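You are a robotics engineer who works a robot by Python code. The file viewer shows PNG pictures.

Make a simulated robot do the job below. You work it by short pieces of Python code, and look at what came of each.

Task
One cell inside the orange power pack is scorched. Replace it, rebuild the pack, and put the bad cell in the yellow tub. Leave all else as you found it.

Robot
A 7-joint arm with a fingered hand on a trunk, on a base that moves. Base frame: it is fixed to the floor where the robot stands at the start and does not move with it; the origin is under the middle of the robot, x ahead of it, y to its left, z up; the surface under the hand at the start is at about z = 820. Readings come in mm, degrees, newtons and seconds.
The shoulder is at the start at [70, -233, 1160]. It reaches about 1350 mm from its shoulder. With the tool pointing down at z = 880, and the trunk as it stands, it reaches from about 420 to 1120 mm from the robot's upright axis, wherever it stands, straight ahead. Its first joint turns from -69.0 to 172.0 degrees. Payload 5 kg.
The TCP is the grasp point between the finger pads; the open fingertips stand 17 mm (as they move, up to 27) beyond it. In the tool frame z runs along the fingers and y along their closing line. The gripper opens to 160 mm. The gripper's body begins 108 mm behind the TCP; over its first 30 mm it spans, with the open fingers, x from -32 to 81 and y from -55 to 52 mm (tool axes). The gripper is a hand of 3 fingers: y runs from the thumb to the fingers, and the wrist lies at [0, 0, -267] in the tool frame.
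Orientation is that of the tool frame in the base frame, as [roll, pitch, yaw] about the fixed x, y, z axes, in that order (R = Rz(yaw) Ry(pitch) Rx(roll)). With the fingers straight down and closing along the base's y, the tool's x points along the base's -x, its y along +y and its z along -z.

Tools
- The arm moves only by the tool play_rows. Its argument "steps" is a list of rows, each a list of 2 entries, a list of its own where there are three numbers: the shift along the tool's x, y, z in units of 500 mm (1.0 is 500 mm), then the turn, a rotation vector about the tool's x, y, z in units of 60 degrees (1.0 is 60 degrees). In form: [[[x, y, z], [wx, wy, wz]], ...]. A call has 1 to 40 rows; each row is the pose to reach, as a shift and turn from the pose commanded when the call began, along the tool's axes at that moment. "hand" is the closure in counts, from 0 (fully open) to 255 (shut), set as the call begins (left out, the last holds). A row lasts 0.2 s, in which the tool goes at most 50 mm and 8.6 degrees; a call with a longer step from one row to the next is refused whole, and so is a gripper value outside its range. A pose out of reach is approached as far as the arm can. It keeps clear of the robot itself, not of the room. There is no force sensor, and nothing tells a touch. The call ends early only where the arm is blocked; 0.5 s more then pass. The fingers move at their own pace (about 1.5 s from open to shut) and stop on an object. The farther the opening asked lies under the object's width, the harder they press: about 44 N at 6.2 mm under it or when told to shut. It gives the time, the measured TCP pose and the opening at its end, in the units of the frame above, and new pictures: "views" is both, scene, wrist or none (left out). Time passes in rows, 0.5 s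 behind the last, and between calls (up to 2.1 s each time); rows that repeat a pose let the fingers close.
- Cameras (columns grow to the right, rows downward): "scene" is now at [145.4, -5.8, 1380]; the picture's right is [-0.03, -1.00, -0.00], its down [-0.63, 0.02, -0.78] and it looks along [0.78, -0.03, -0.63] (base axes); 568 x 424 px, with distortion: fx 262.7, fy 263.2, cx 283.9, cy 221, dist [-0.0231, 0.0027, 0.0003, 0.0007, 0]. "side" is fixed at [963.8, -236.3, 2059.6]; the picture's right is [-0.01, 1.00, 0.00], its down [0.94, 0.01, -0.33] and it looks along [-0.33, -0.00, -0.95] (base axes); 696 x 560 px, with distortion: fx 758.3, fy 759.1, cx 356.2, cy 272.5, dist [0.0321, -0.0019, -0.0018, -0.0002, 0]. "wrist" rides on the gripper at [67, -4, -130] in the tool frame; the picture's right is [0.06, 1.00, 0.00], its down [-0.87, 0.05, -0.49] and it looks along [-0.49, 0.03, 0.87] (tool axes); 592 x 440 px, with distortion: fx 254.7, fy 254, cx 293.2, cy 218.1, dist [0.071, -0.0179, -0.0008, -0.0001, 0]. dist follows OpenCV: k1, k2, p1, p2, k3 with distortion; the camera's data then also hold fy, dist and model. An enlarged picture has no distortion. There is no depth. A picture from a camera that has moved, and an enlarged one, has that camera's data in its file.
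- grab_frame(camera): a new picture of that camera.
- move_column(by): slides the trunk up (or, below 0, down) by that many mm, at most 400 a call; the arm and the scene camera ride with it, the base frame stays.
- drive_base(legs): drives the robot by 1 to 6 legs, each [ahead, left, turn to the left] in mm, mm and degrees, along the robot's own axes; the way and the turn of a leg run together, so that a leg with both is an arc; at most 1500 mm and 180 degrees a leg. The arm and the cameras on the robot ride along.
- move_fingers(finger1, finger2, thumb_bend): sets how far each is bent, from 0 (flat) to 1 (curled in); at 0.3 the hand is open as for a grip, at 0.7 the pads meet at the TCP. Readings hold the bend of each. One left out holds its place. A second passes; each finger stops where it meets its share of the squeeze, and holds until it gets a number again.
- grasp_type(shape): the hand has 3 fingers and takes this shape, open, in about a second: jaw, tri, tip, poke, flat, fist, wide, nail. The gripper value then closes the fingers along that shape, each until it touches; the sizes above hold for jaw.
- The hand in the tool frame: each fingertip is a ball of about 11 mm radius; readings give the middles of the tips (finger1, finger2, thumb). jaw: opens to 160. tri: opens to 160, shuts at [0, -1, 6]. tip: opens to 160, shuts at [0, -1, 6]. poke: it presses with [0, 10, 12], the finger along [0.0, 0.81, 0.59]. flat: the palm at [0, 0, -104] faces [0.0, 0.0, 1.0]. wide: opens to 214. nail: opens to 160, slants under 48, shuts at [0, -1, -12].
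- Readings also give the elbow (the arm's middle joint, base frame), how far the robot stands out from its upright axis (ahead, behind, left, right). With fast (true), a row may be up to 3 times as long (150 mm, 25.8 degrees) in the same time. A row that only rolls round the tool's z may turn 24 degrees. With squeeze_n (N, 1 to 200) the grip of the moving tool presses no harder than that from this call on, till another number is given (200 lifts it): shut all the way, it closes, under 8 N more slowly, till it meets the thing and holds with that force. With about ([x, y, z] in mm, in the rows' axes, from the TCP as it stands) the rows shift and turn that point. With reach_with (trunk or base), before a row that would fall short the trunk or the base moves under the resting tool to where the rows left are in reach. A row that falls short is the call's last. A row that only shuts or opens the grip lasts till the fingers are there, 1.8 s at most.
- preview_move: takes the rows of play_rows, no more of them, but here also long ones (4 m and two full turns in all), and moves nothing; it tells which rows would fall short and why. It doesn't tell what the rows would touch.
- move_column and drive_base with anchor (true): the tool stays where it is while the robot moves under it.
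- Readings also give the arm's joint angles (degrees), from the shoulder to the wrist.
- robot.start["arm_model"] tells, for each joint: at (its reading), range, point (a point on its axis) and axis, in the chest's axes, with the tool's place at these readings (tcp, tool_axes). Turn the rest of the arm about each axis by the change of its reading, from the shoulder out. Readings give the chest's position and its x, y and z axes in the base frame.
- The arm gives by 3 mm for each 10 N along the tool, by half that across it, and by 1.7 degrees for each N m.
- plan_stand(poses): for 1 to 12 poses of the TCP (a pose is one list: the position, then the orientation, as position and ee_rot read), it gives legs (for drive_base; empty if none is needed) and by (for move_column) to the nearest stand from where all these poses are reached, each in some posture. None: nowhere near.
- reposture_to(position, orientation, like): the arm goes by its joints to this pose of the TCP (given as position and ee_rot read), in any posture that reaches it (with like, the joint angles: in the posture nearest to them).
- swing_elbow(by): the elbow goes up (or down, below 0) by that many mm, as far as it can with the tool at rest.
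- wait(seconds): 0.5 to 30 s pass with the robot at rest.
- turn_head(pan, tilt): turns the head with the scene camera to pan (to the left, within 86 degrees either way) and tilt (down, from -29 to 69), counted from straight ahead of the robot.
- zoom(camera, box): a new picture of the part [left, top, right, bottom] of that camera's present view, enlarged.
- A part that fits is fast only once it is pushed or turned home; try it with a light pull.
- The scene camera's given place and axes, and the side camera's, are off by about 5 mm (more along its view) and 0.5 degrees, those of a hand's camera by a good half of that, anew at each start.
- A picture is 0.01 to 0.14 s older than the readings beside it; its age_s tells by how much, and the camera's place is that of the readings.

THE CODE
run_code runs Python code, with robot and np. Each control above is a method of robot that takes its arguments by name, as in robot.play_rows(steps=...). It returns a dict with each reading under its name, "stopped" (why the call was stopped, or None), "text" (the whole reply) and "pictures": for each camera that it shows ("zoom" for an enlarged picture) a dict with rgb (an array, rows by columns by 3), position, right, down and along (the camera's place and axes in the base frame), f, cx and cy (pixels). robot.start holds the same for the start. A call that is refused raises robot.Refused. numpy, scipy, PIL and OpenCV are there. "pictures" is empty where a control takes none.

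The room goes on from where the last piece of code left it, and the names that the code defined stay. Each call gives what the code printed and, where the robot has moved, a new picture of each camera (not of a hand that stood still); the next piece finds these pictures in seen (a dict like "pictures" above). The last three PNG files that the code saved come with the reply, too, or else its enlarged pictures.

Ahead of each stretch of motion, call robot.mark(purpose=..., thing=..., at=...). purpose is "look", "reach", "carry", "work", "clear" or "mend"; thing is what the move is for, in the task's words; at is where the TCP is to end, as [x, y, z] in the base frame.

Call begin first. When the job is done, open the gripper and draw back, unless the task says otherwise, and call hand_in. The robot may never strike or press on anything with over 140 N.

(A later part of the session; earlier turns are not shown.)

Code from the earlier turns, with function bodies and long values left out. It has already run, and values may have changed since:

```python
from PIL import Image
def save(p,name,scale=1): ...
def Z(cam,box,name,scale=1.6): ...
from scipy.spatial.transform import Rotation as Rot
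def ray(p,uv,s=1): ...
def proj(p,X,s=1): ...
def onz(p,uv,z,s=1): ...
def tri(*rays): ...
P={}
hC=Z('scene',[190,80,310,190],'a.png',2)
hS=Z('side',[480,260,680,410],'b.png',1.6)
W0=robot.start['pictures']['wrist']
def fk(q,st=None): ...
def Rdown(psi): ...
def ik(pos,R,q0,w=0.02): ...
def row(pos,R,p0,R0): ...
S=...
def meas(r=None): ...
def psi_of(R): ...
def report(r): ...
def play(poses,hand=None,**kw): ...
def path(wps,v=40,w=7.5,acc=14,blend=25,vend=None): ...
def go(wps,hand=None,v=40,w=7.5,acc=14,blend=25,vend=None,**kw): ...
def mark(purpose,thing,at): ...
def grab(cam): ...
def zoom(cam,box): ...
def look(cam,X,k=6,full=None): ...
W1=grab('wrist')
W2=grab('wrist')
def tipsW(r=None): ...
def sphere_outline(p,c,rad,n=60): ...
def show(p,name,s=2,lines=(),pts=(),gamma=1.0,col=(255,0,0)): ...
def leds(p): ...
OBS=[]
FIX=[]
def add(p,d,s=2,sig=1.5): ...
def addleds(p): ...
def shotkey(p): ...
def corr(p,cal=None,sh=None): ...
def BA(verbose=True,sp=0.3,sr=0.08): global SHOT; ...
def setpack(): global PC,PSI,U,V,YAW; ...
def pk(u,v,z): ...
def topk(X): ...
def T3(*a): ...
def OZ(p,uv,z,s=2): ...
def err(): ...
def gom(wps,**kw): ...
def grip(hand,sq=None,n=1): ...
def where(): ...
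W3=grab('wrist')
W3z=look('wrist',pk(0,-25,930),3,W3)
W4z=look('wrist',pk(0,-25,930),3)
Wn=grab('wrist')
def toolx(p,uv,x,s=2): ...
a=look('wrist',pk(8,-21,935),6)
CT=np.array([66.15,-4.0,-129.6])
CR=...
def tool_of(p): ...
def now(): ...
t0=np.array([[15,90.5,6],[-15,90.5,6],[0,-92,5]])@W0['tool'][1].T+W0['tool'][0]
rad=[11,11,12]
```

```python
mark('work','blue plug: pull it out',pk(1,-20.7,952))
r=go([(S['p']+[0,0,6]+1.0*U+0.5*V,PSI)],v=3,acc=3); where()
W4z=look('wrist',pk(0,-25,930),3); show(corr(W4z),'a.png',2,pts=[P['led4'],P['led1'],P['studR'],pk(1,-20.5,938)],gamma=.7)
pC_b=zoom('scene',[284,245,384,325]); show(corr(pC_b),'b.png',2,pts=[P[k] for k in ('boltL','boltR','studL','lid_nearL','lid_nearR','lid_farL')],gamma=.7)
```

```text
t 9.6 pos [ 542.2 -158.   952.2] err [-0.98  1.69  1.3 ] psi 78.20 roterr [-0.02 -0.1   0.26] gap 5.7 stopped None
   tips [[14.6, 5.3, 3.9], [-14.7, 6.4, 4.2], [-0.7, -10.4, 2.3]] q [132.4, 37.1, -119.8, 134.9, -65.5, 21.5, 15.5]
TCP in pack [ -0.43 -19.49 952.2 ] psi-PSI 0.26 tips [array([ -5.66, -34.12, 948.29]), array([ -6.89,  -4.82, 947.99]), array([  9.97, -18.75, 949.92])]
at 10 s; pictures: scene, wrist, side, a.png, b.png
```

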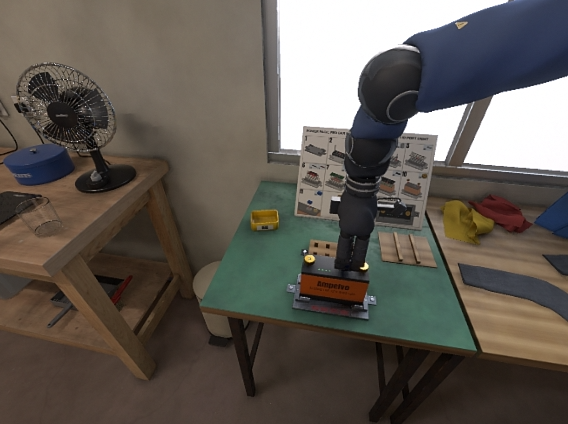

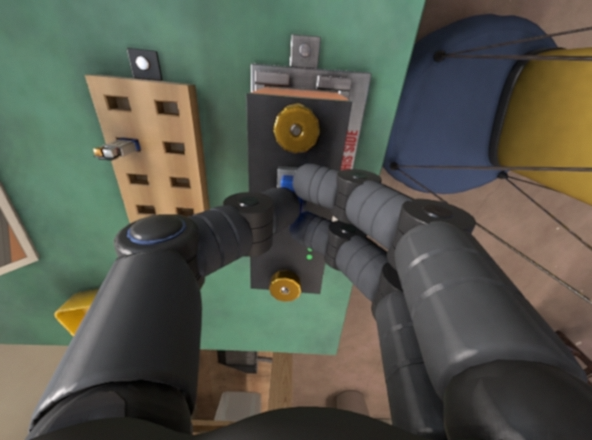

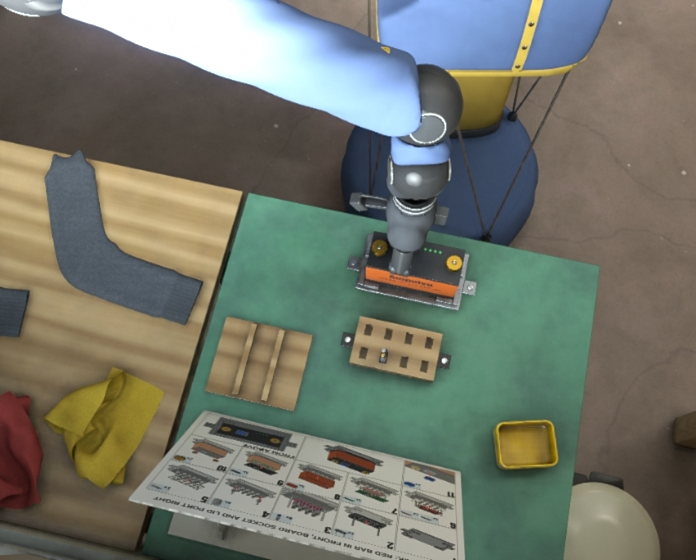

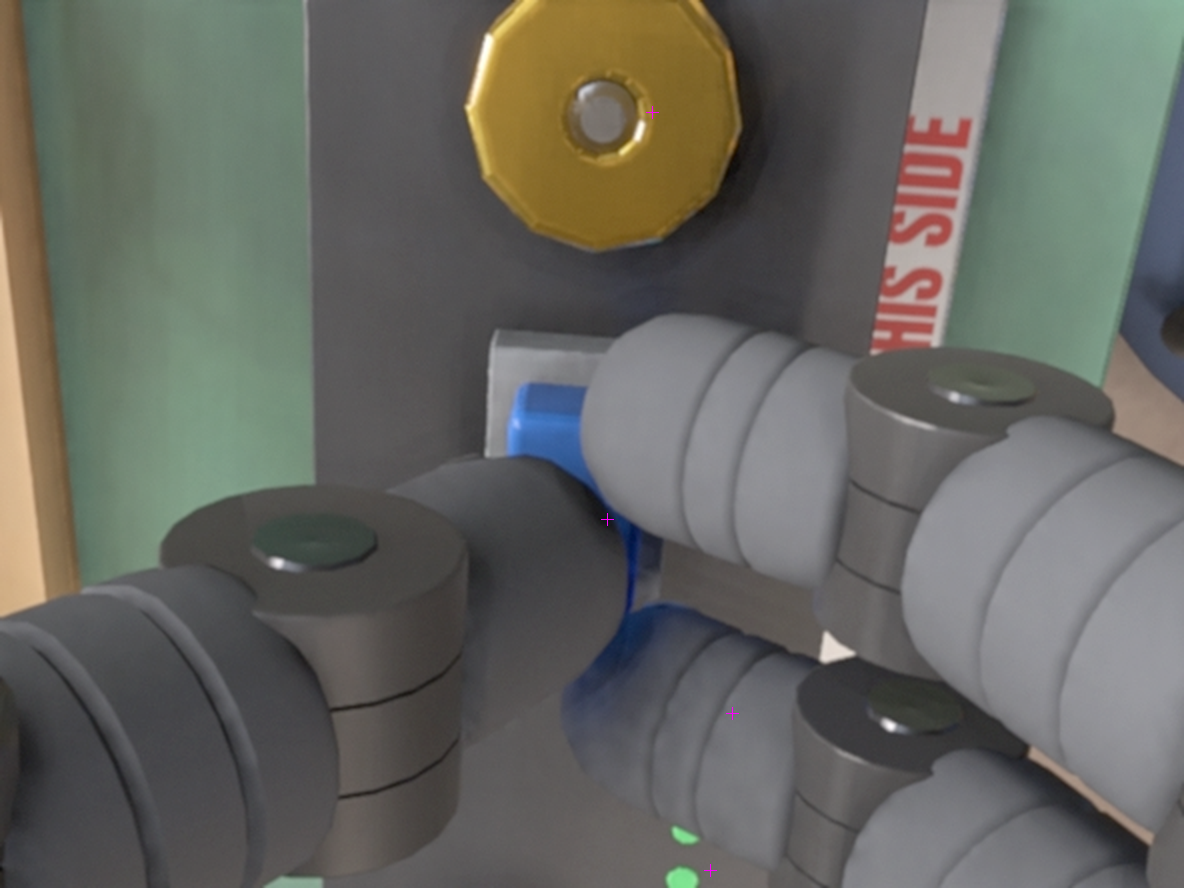

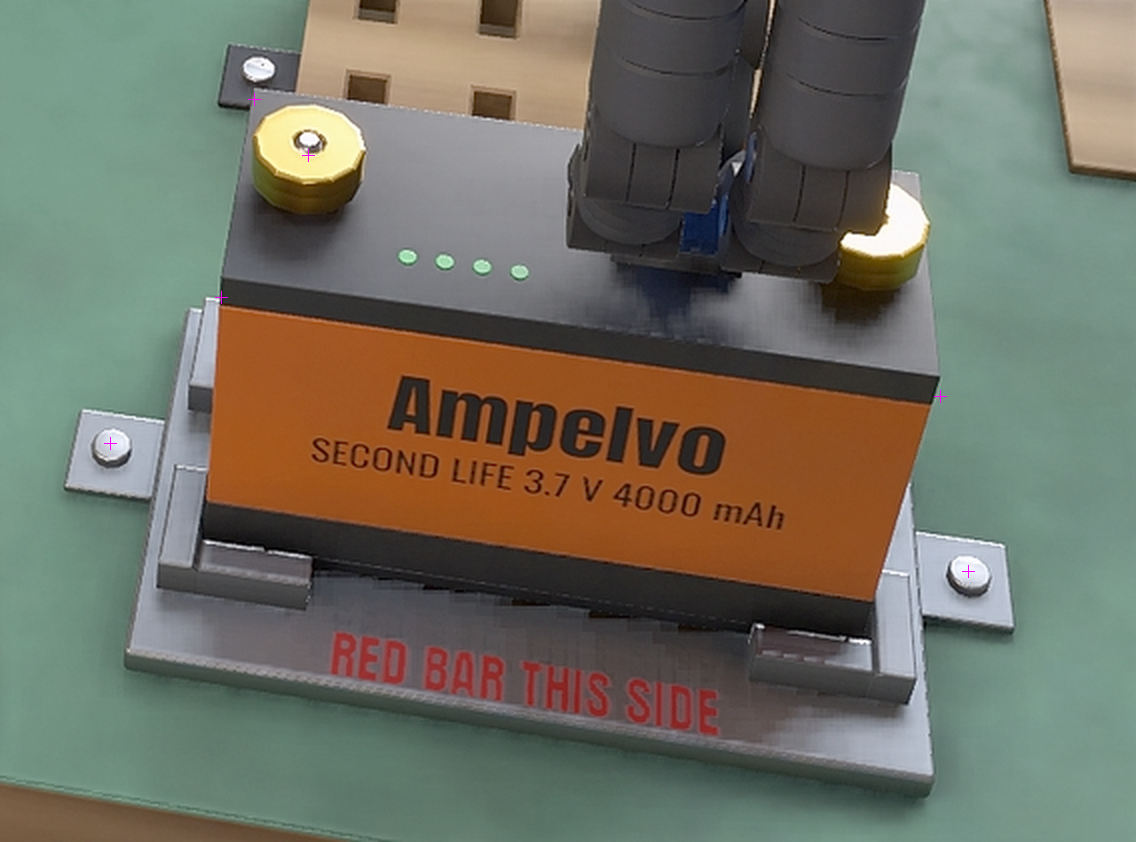

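```python
mark('mend','blue plug: grip anew',pk(0,-20.7,962))
r=go([(S['p']+[0,0,11],PSI)],hand=215,v=6,acc=6)
r=robot.grasp_type(shape='tip'); report(r); print(r['text'])
Wa=grab('wrist'); show(corr(Wa),'a.png',2,pts=[P['led4'],P['led1'],P['studR'],P['studL']],gamma=.7)
pS_b=zoom('side',[345,218,481,322]); show(corr(pS_b),'b.png',1.5,pts=[P[k] for k in ('boltL','boltR','studL','studR','lid_nearL','lid_nearR','lid_farL','lid_farR')])
```

```text
t 10.5 pos [ 542.5 -158.5  962.3] err [-0.68  1.19  0.4 ] psi 78.20 roterr [-0.04 -0.2   0.26] gap 24.9 stopped None
   tips [[14.9, 23.1, 6.1], [-15.3, 23.6, 6.5], [-0.9, -23.7, 5.2]] q [133.2, 37.4, -119.3, 134.8, -66.0, 22.5, 15.3]
t 11.4 pos [ 542.8 -158.7  963.6] err [-0.38  0.99  1.7 ] psi 78.20 roterr [-0.04 -0.2   0.26] gap 150.5 stopped None
   tips [[15.3, 89.6, 6.8], [-15.3, 88.9, 6.4], [0.5, -89.8, 5.6]] q [133.2, 37.4, -119.2, 134.8, -66.1, 22.6, 15.3]
t: 11.4
position: [542.8, -158.7, 963.6]
ee_rot: [-179.8, 0.0, -101.8]
finger_gap: 150.5
shape: tip
bend: [0.3, 0.31, 0.33]
fingertips: [[15.3, 89.6, 6.8], [-15.3, 88.9, 6.4], [0.5, -89.8, 5.6]]
joint angles: [133.2, 37.4, -119.2, 134.8, -66.1, 22.6, 15.3]
elbow: [421.6, -547.8, 1462.7]
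trunk travel left (down, up): [-550.0, 390.0]
robot x, y, heading: [0.2, -0.8, -0.0]
stands out: [648.0, 280.0, 280.0, 648.0]
chest position: [4.9, -5.0, 1159.4]
chest axes: [[1.0, 0.0, -0.0036], [0.0, 1.0, 0.0037], [0.0036, -0.0037, 1.0]]
head pan, tilt: [-1.9, 38.6]
at 12 s; pictures: scene, wrist, side, a.png, b.png
```

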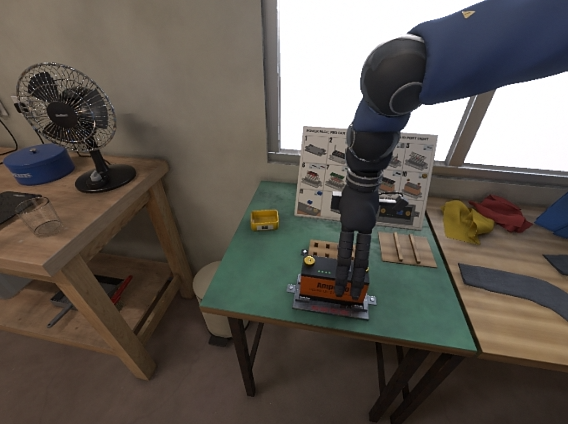

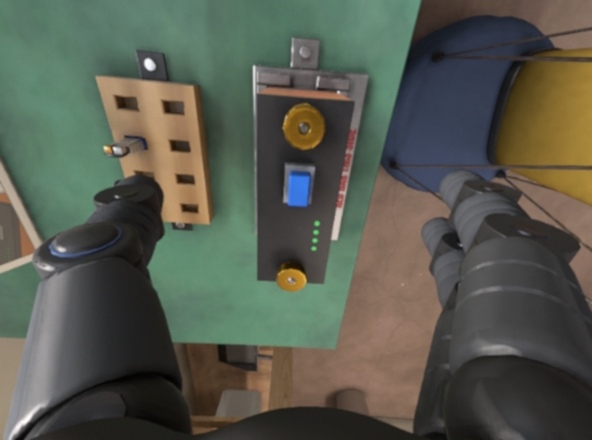

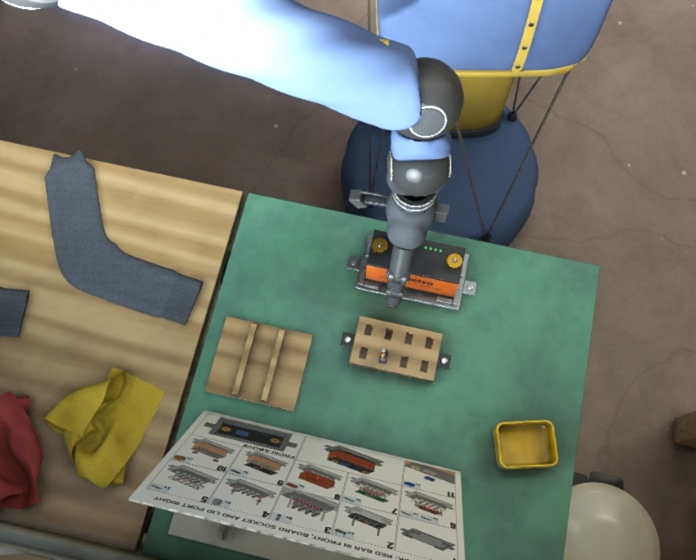

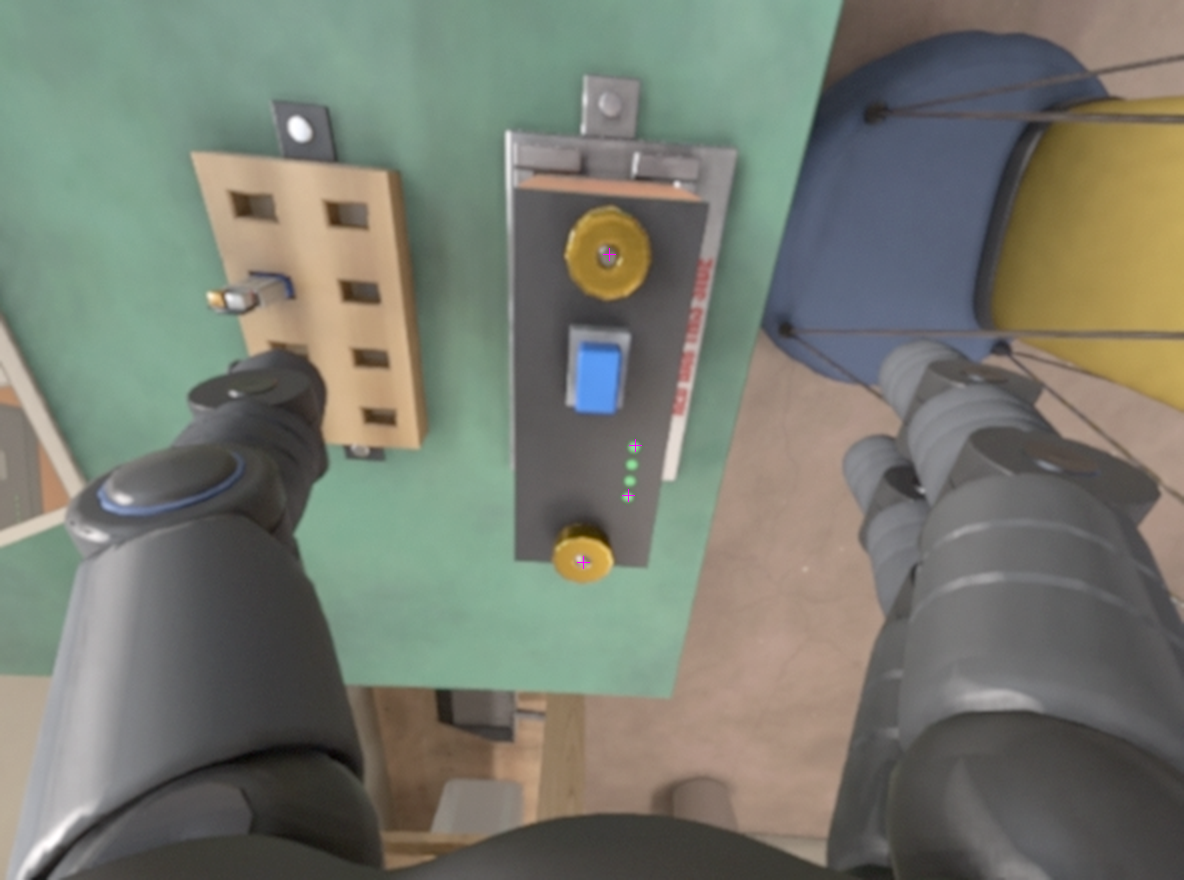

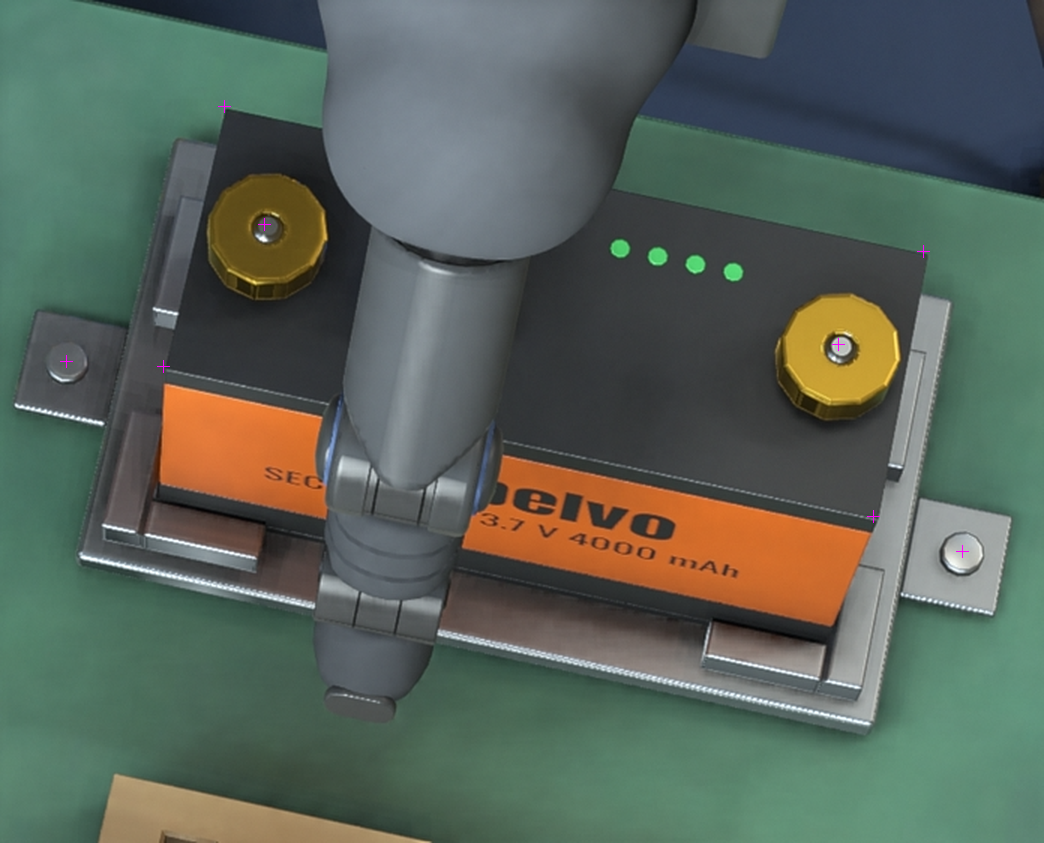

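```python
def st():
    p,R=now(); print('settled TCP in pack',topk(p),'cmd',topk(S['p']),'psi-PSI %.2f'%(psi_of(R)-PSI),'tilt',np.degrees(Rot.from_matrix(R@Rdown(psi_of(R)).T).as_rotvec())[:2]); return p,R
def tips_now():
    p,R=now(); return np.array(S['last']['fingertips'])@R.T+p
def ov(p,name,s=2,pts=(),g=.7,tips=True,lines=()):
    q=corr(p); L=list(lines)
    if tips: L+=[sphere_outline(q,t,r_) for t,r_ in zip(tips_now(),(11,11,12))]
    show(q,name,s,L,pts,g)
st()
mark('mend','blue plug: grip anew',pk(0,-20.5,942))
r=go([(pk(0,-21.5,950),PSI)],hand=212,v=2.2,acc=2); st()
W4z=look('wrist',pk(0,-25,935),3); ov(W4z,'a.png',pts=[P['led4'],P['led1'],P['studR'],pk(0.5,-20.5,938)])
```

```text
settled TCP in pack [  1.22 -20.11 962.36] cmd [  0.88 -20.94 961.9 ] psi-PSI 0.25 tilt [-0.32 -0.11]
t 13.2 pos [ 543.5 -159.   951.2] err [1.3  1.05 1.2 ] psi 78.20 roterr [-0.04 -0.2   0.26] gap 67.4 stopped None
   tips [[14.4, 39.2, 7.4], [-14.8, 37.8, 5.6], [-0.2, -51.6, 5.0]] q [132.0, 37.4, -119.6, 135.0, -65.8, 21.2, 15.4]
settled TCP in pack [  1.18 -21.76 950.22] cmd [ -0.  -21.5 950. ] psi-PSI 0.26 tilt [-0.28 -0.17]
at 14 s; pictures: scene, wrist, side, a.png
```

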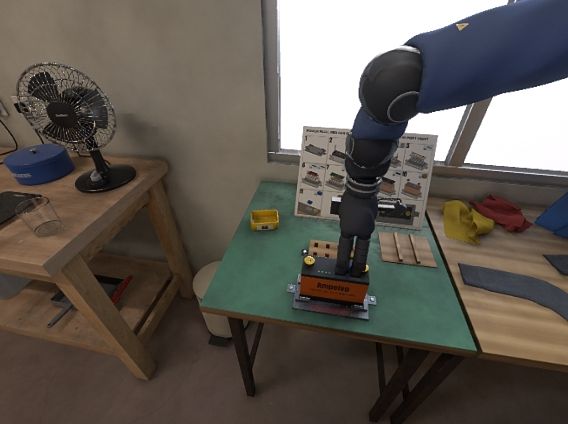

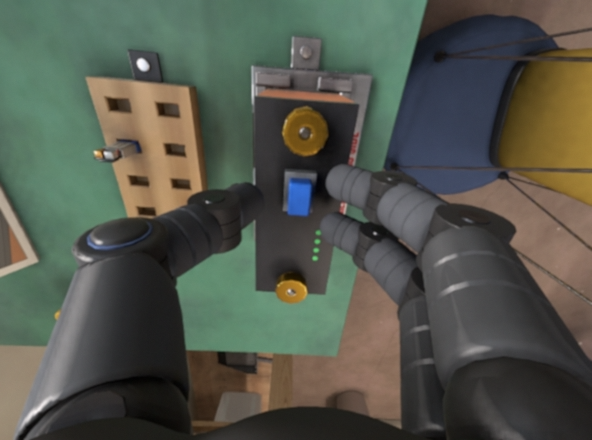

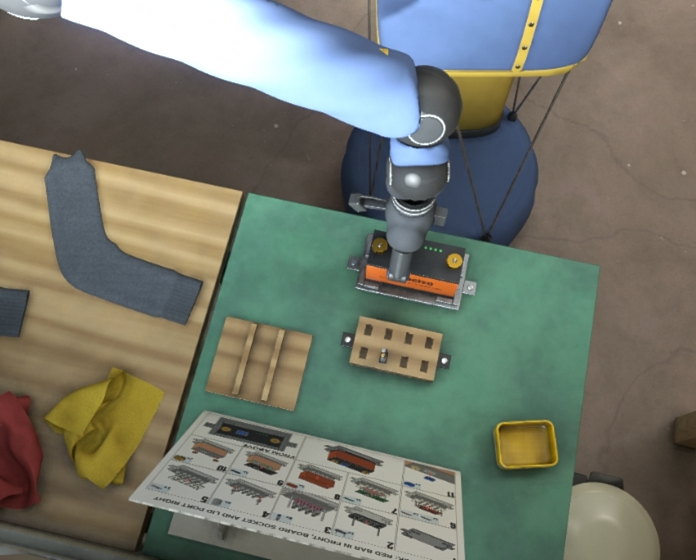

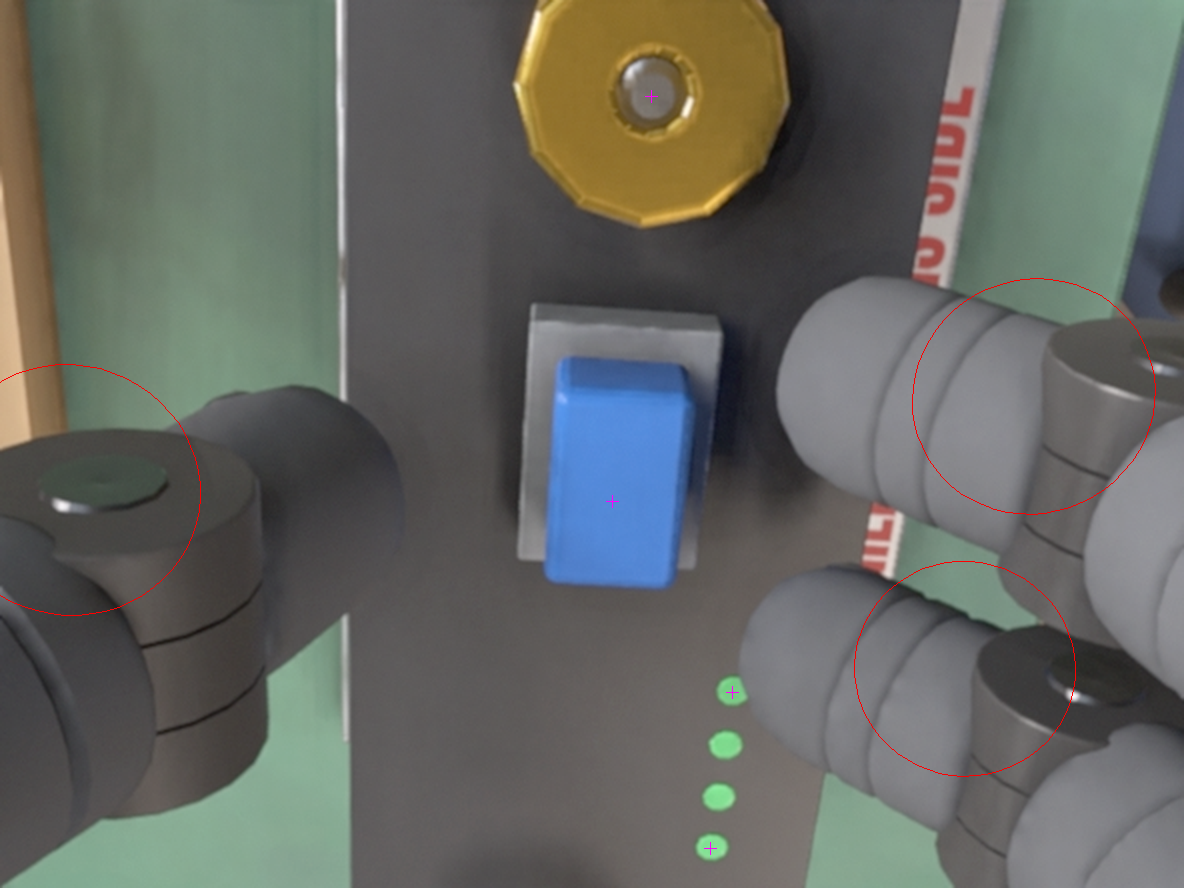

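```python
g=robot.grab_frame(camera='wrist'); print(g.keys(), g['text'])
r=go([(pk(-2.2,-20.6,941.9),PSI)],hand=219,v=3,acc=3); st()
W4z=look('wrist',pk(0,-25,935),3); ov(W4z,'a.png',pts=[P['led4'],P['led1'],P['studR'],pk(0.5,-20.5,938)])
```

```text
dict_keys(['stopped', 'text', 'taken', 'pictures']) taken
t 15.0 pos [ 540.3 -157.8  942.6] err [0.06 0.91 0.7 ] psi 78.20 roterr [-0.16 -0.27  0.26] gap 22.6 stopped None
   tips [[14.9, 22.1, 7.3], [-14.8, 22.5, 6.8], [-0.2, -23.2, 4.7]] q [131.6, 37.1, -120.1, 135.5, -65.2, 20.2, 16.0]
settled TCP in pack [ -2.81 -20.69 941.11] cmd [ -2.2 -20.6 941.9] psi-PSI 0.22 tilt [-0.28 -0.16]
at 15 s; pictures: scene, wrist, side, a.png
```

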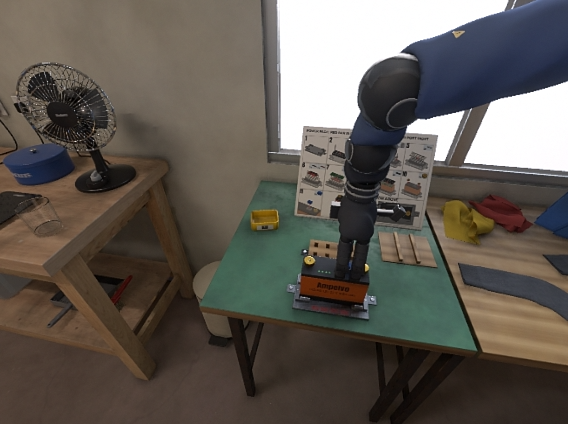

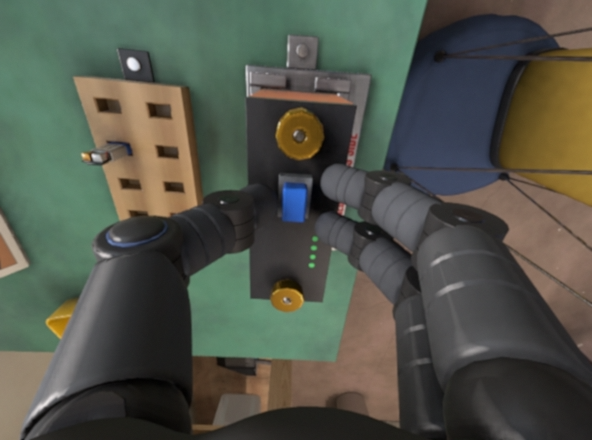

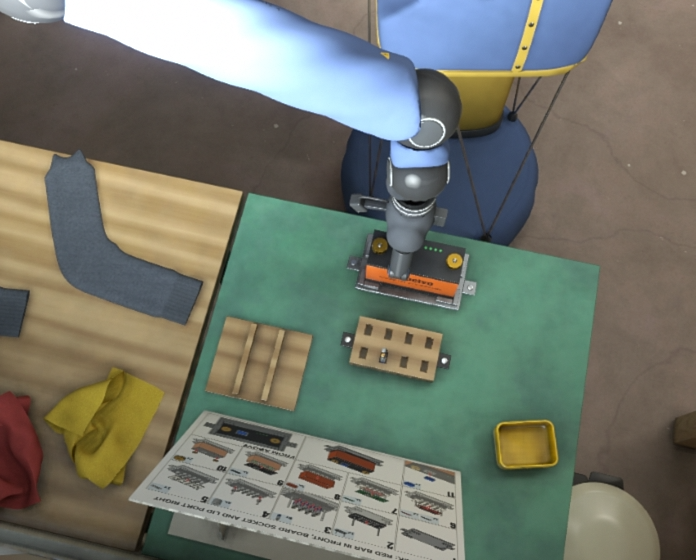

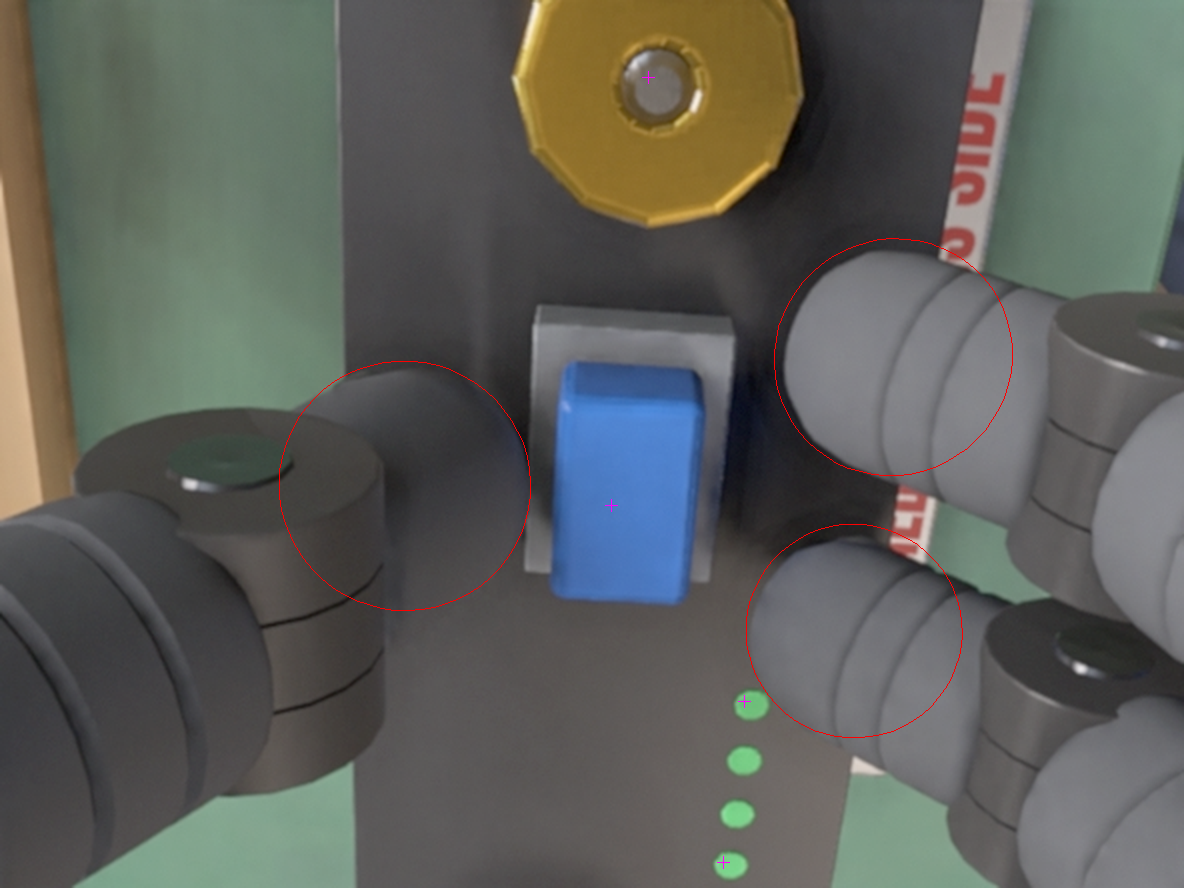

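```python
r=play([(S['p']+[0,0,0.3]+0.5*U,S['R'])]*3,255,squeeze_n=38); st()
W4z=look('wrist',pk(0,-25,935),3); ov(W4z,'a.png',pts=[P['led4'],P['led1'],P['studR'],pk(0.5,-20.5,938)])
pS_b=zoom('side',[345,218,481,322]); show(corr(pS_b),'b.png',1.5,pts=[P[k] for k in ('boltL','boltR','studL','studR','lid_nearL','lid_nearR','lid_farL','lid_farR')])
```

```text
t 17.4 pos [ 540.1 -158.4  944.3] err [-0.63  0.42  2.1 ] psi 78.20 roterr [-0.04 -0.2   0.26] gap 10.7 stopped None
   tips [[15.3, 12.4, 5.8], [-15.0, 12.3, 5.0], [-0.5, -15.9, 2.8]] q [131.7, 37.1, -120.0, 135.3, -65.3, 20.4, 15.8]
settled TCP in pack [ -0.64 -19.45 942.94] cmd [ -1.7 -20.6 942.2] psi-PSI 0.23 tilt [-0.26 -0.15]
at 17 s; pictures: scene, wrist, side, a.png, b.png
```

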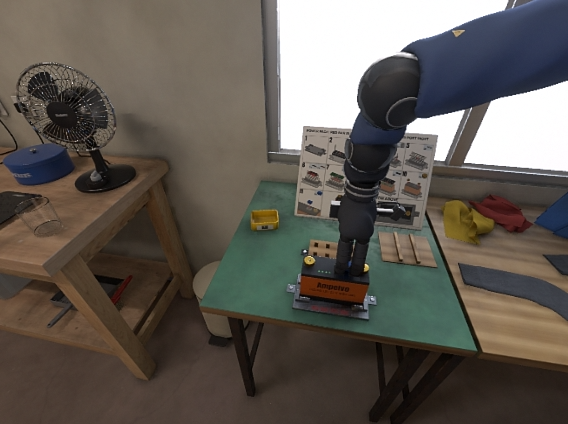

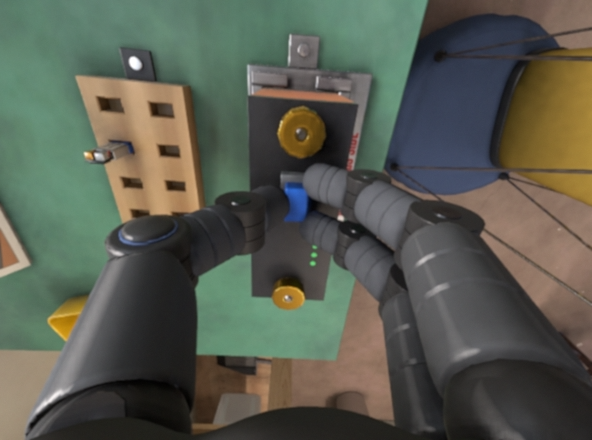

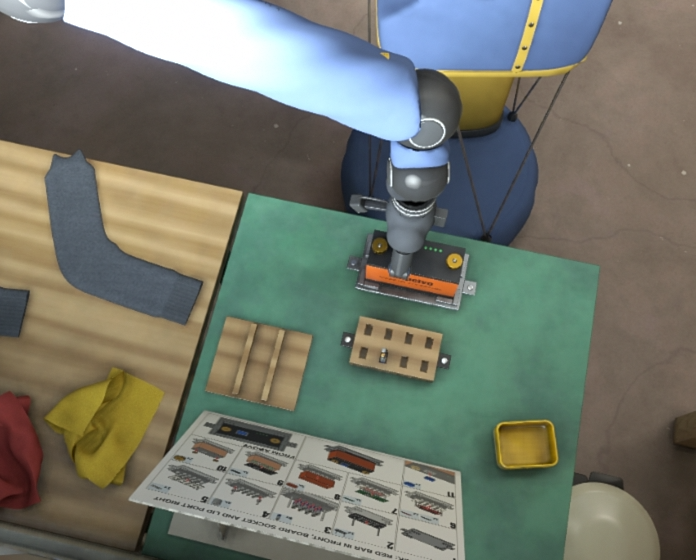

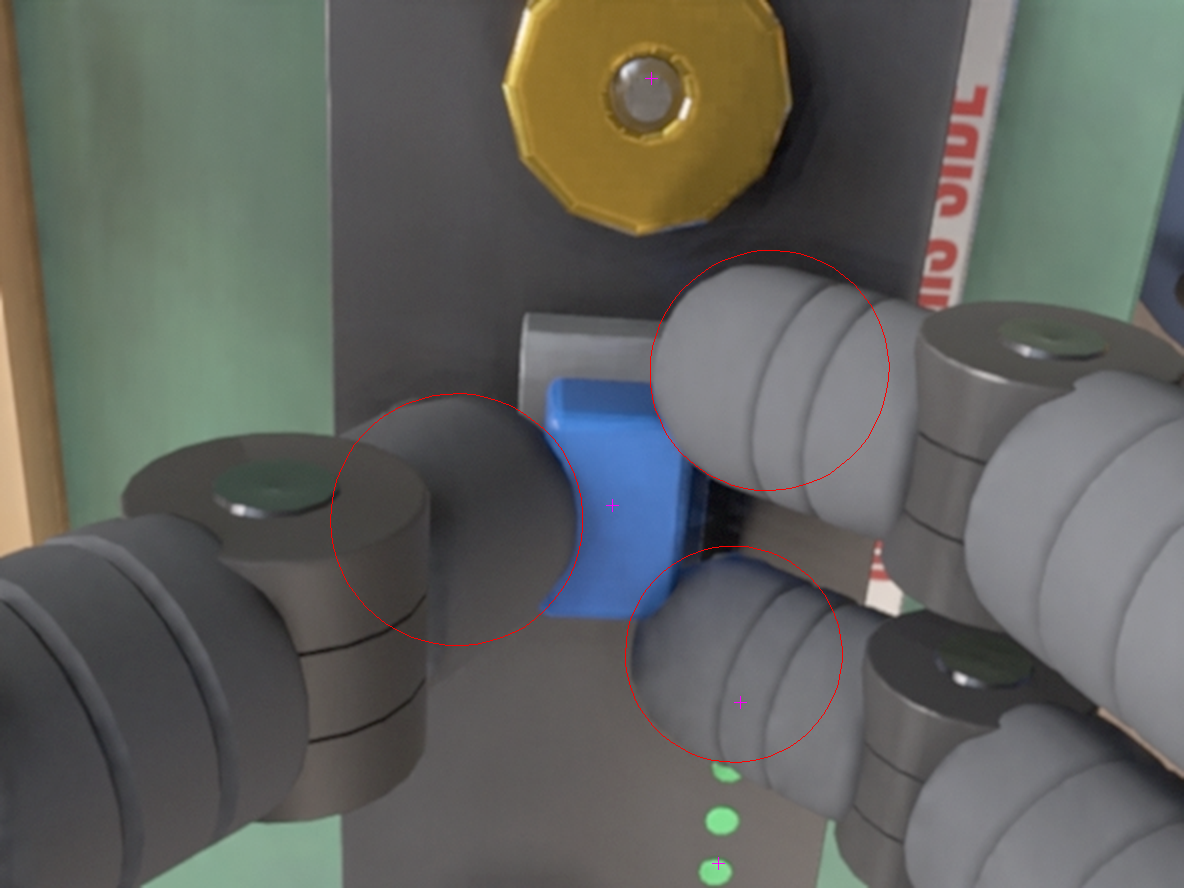

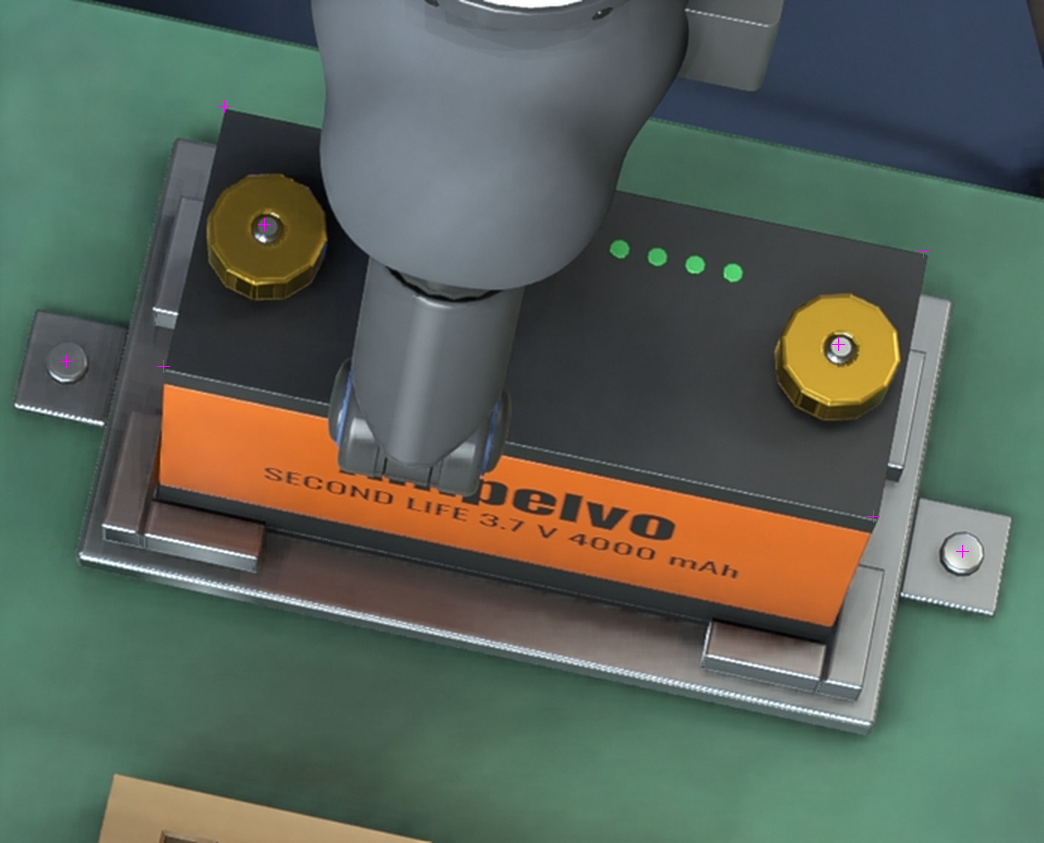

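```python
a=look('wrist',pk(0,-25,935),6); ov(a,'c.png',tips=False,g=.6)
mark('work','blue plug: pull it out',pk(-1,-20.5,962))
r=go([(S['p']+[0,0,4],PSI)],v=2,acc=2); st()
W4z=look('wrist',pk(0,-25,935),3); ov(W4z,'a.png',pts=[P['led4'],P['led1'],P['studR'],pk(0.5,-20.5,938)])
pC_b=zoom('scene',[284,245,384,325]); show(corr(pC_b),'b.png',2,pts=[P[k] for k in ('boltL','boltR','studL','lid_nearL','lid_nearR','lid_farL')],gamma=.7)
```

```text
t 18.7 pos [ 541.7 -158.7  947.6] err [0.97 0.12 1.4 ] psi 78.20 roterr [-0.04 -0.2   0.26] gap 10.7 stopped None
   tips [[15.3, 12.4, 5.8], [-15.0, 12.3, 5.0], [-0.5, -15.9, 2.8]] q [132.0, 37.2, -119.8, 135.2, -65.5, 20.8, 15.8]
settled TCP in pack [ -1.68 -19.51 948.08] cmd [ -1.7 -20.6 946.2] psi-PSI 0.24 tilt [-0.23 -0.24]
at 19 s; pictures: scene, wrist, side, c.png, a.png, b.png
```

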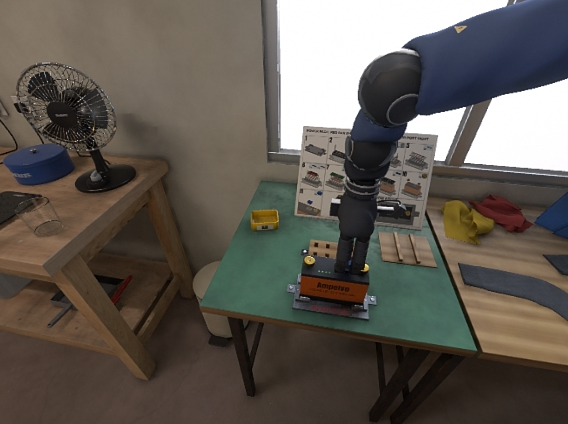

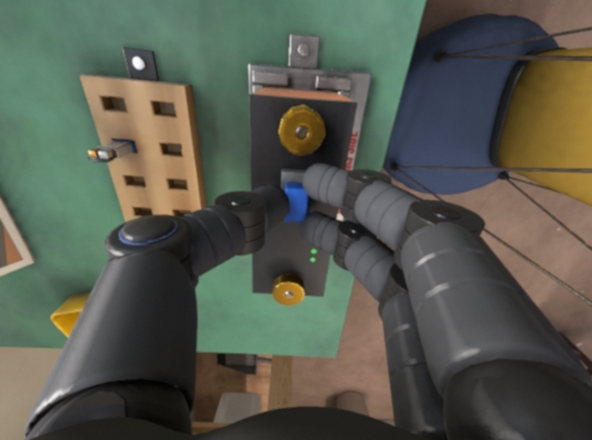

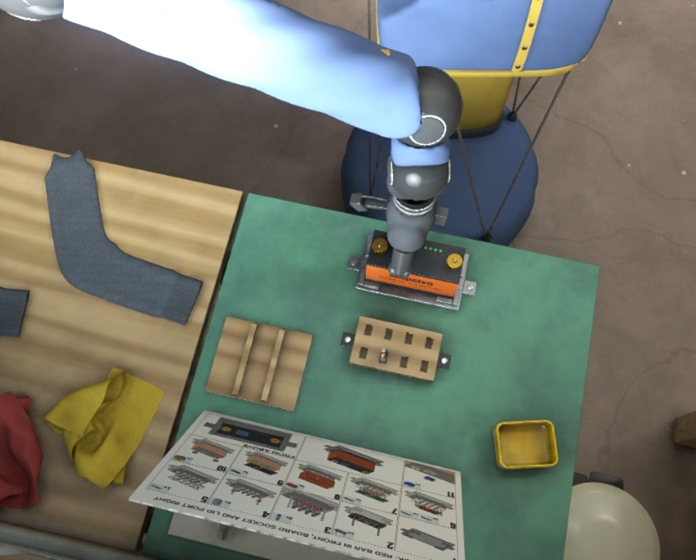

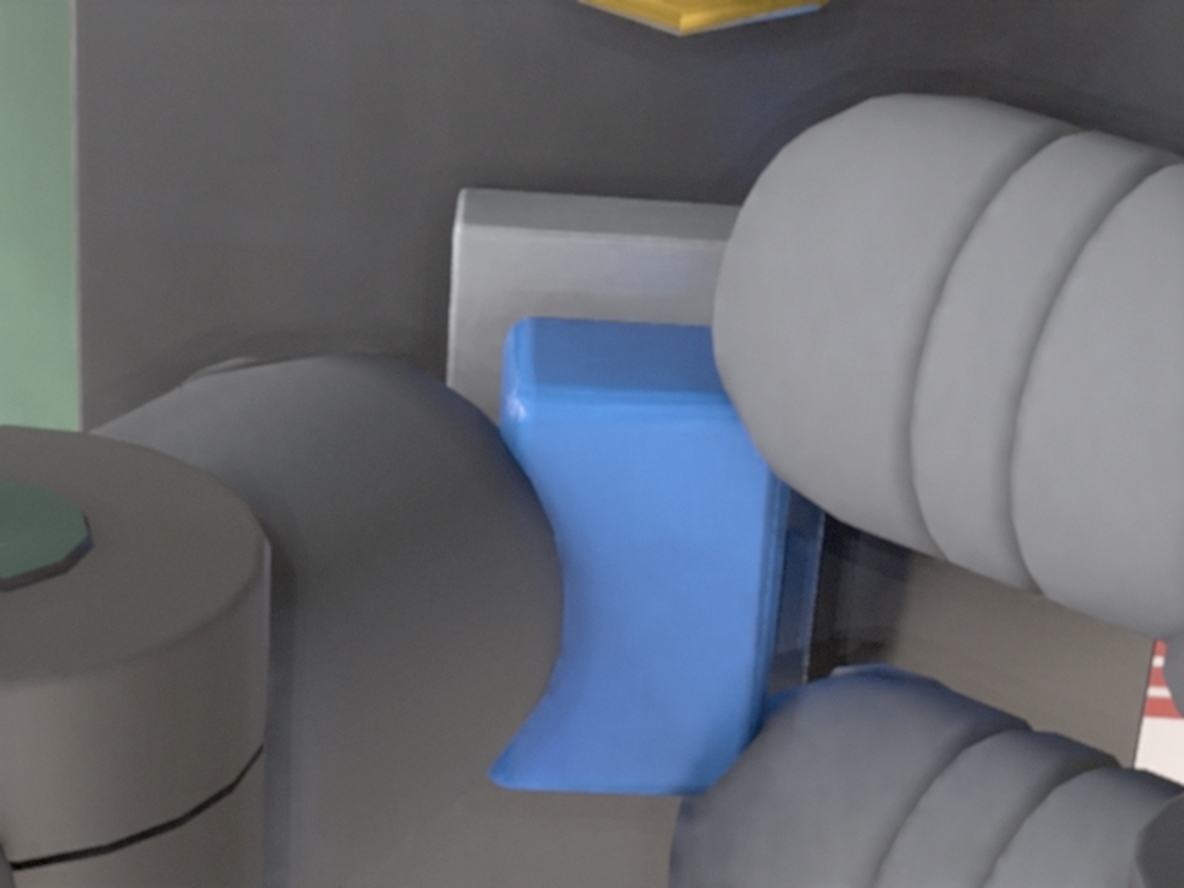

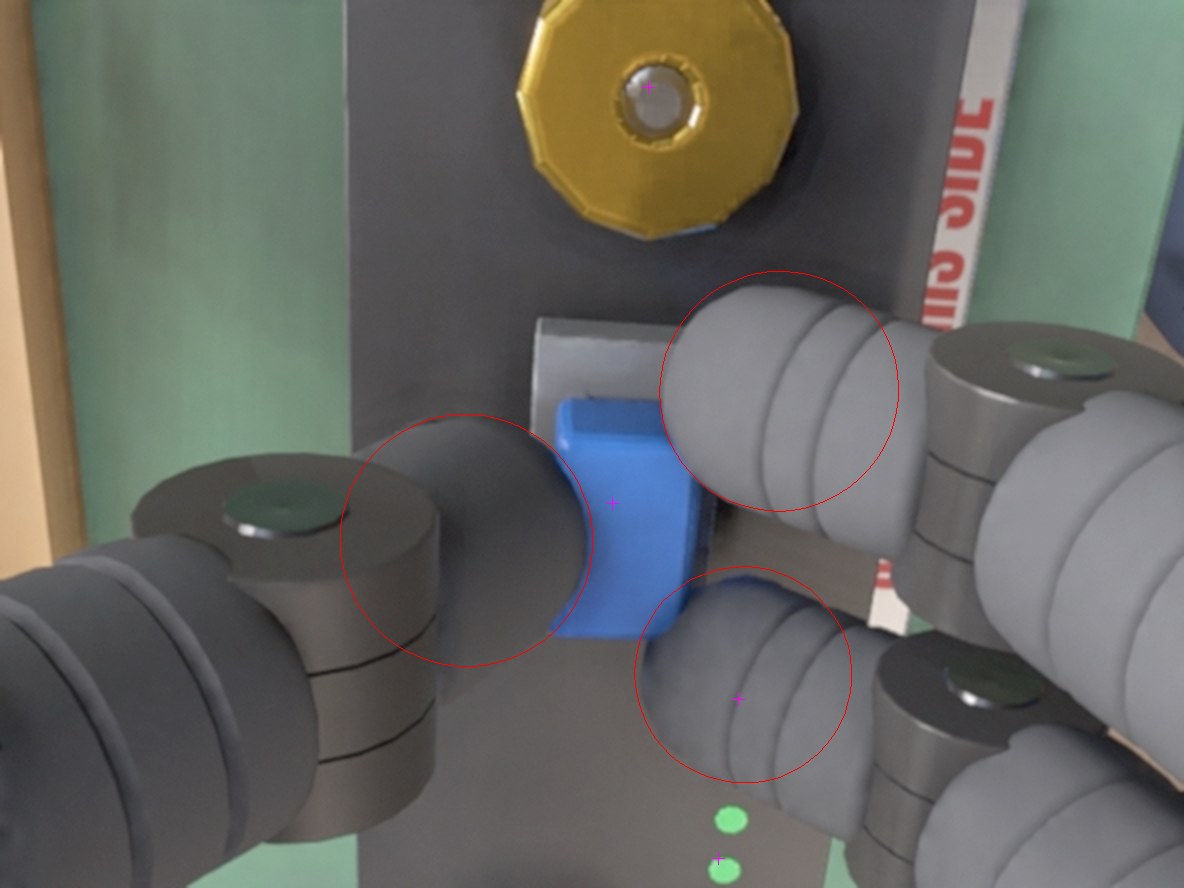

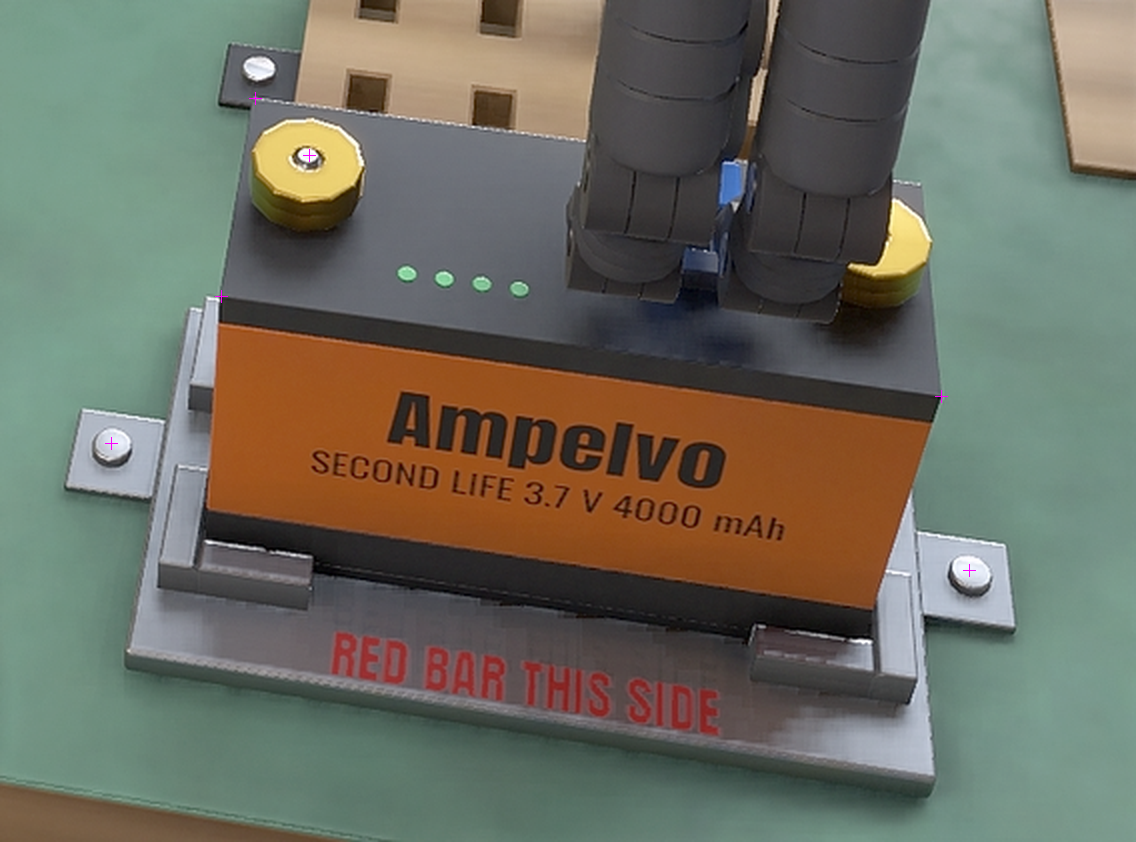

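```python
r=go([(S['p']+[0,0,34],PSI)],v=12,acc=5); st()
W5=grab('wrist'); W4z=look('wrist',pk(0,-25,950),3,W5); ov(W4z,'a.png',tips=False)
a=look('scene',now()[0]-[0,0,25],6); ov(a,'b.png',tips=False,g=.6)
a=Z('scene',[292,188,332,220],'c.png',2)
```

```text
t 20.0 pos [ 539.2 -158.1  980.1] err [-1.53  0.72 -0.1 ] psi 78.20 roterr [-0.04 -0.2   0.26] gap 10.7 stopped None
   tips [[15.3, 12.4, 5.8], [-15.0, 12.3, 5.0], [-0.5, -15.9, 2.8]] q [134.7, 37.5, -118.4, 134.8, -66.5, 24.7, 15.5]
settled TCP in pack [ -2.75 -19.28 979.99] cmd [ -1.7 -20.6 980.2] psi-PSI 0.20 tilt [-0.29 -0.13]
at 20 s; pictures: scene, wrist, side, a.png, b.png, c.png
```

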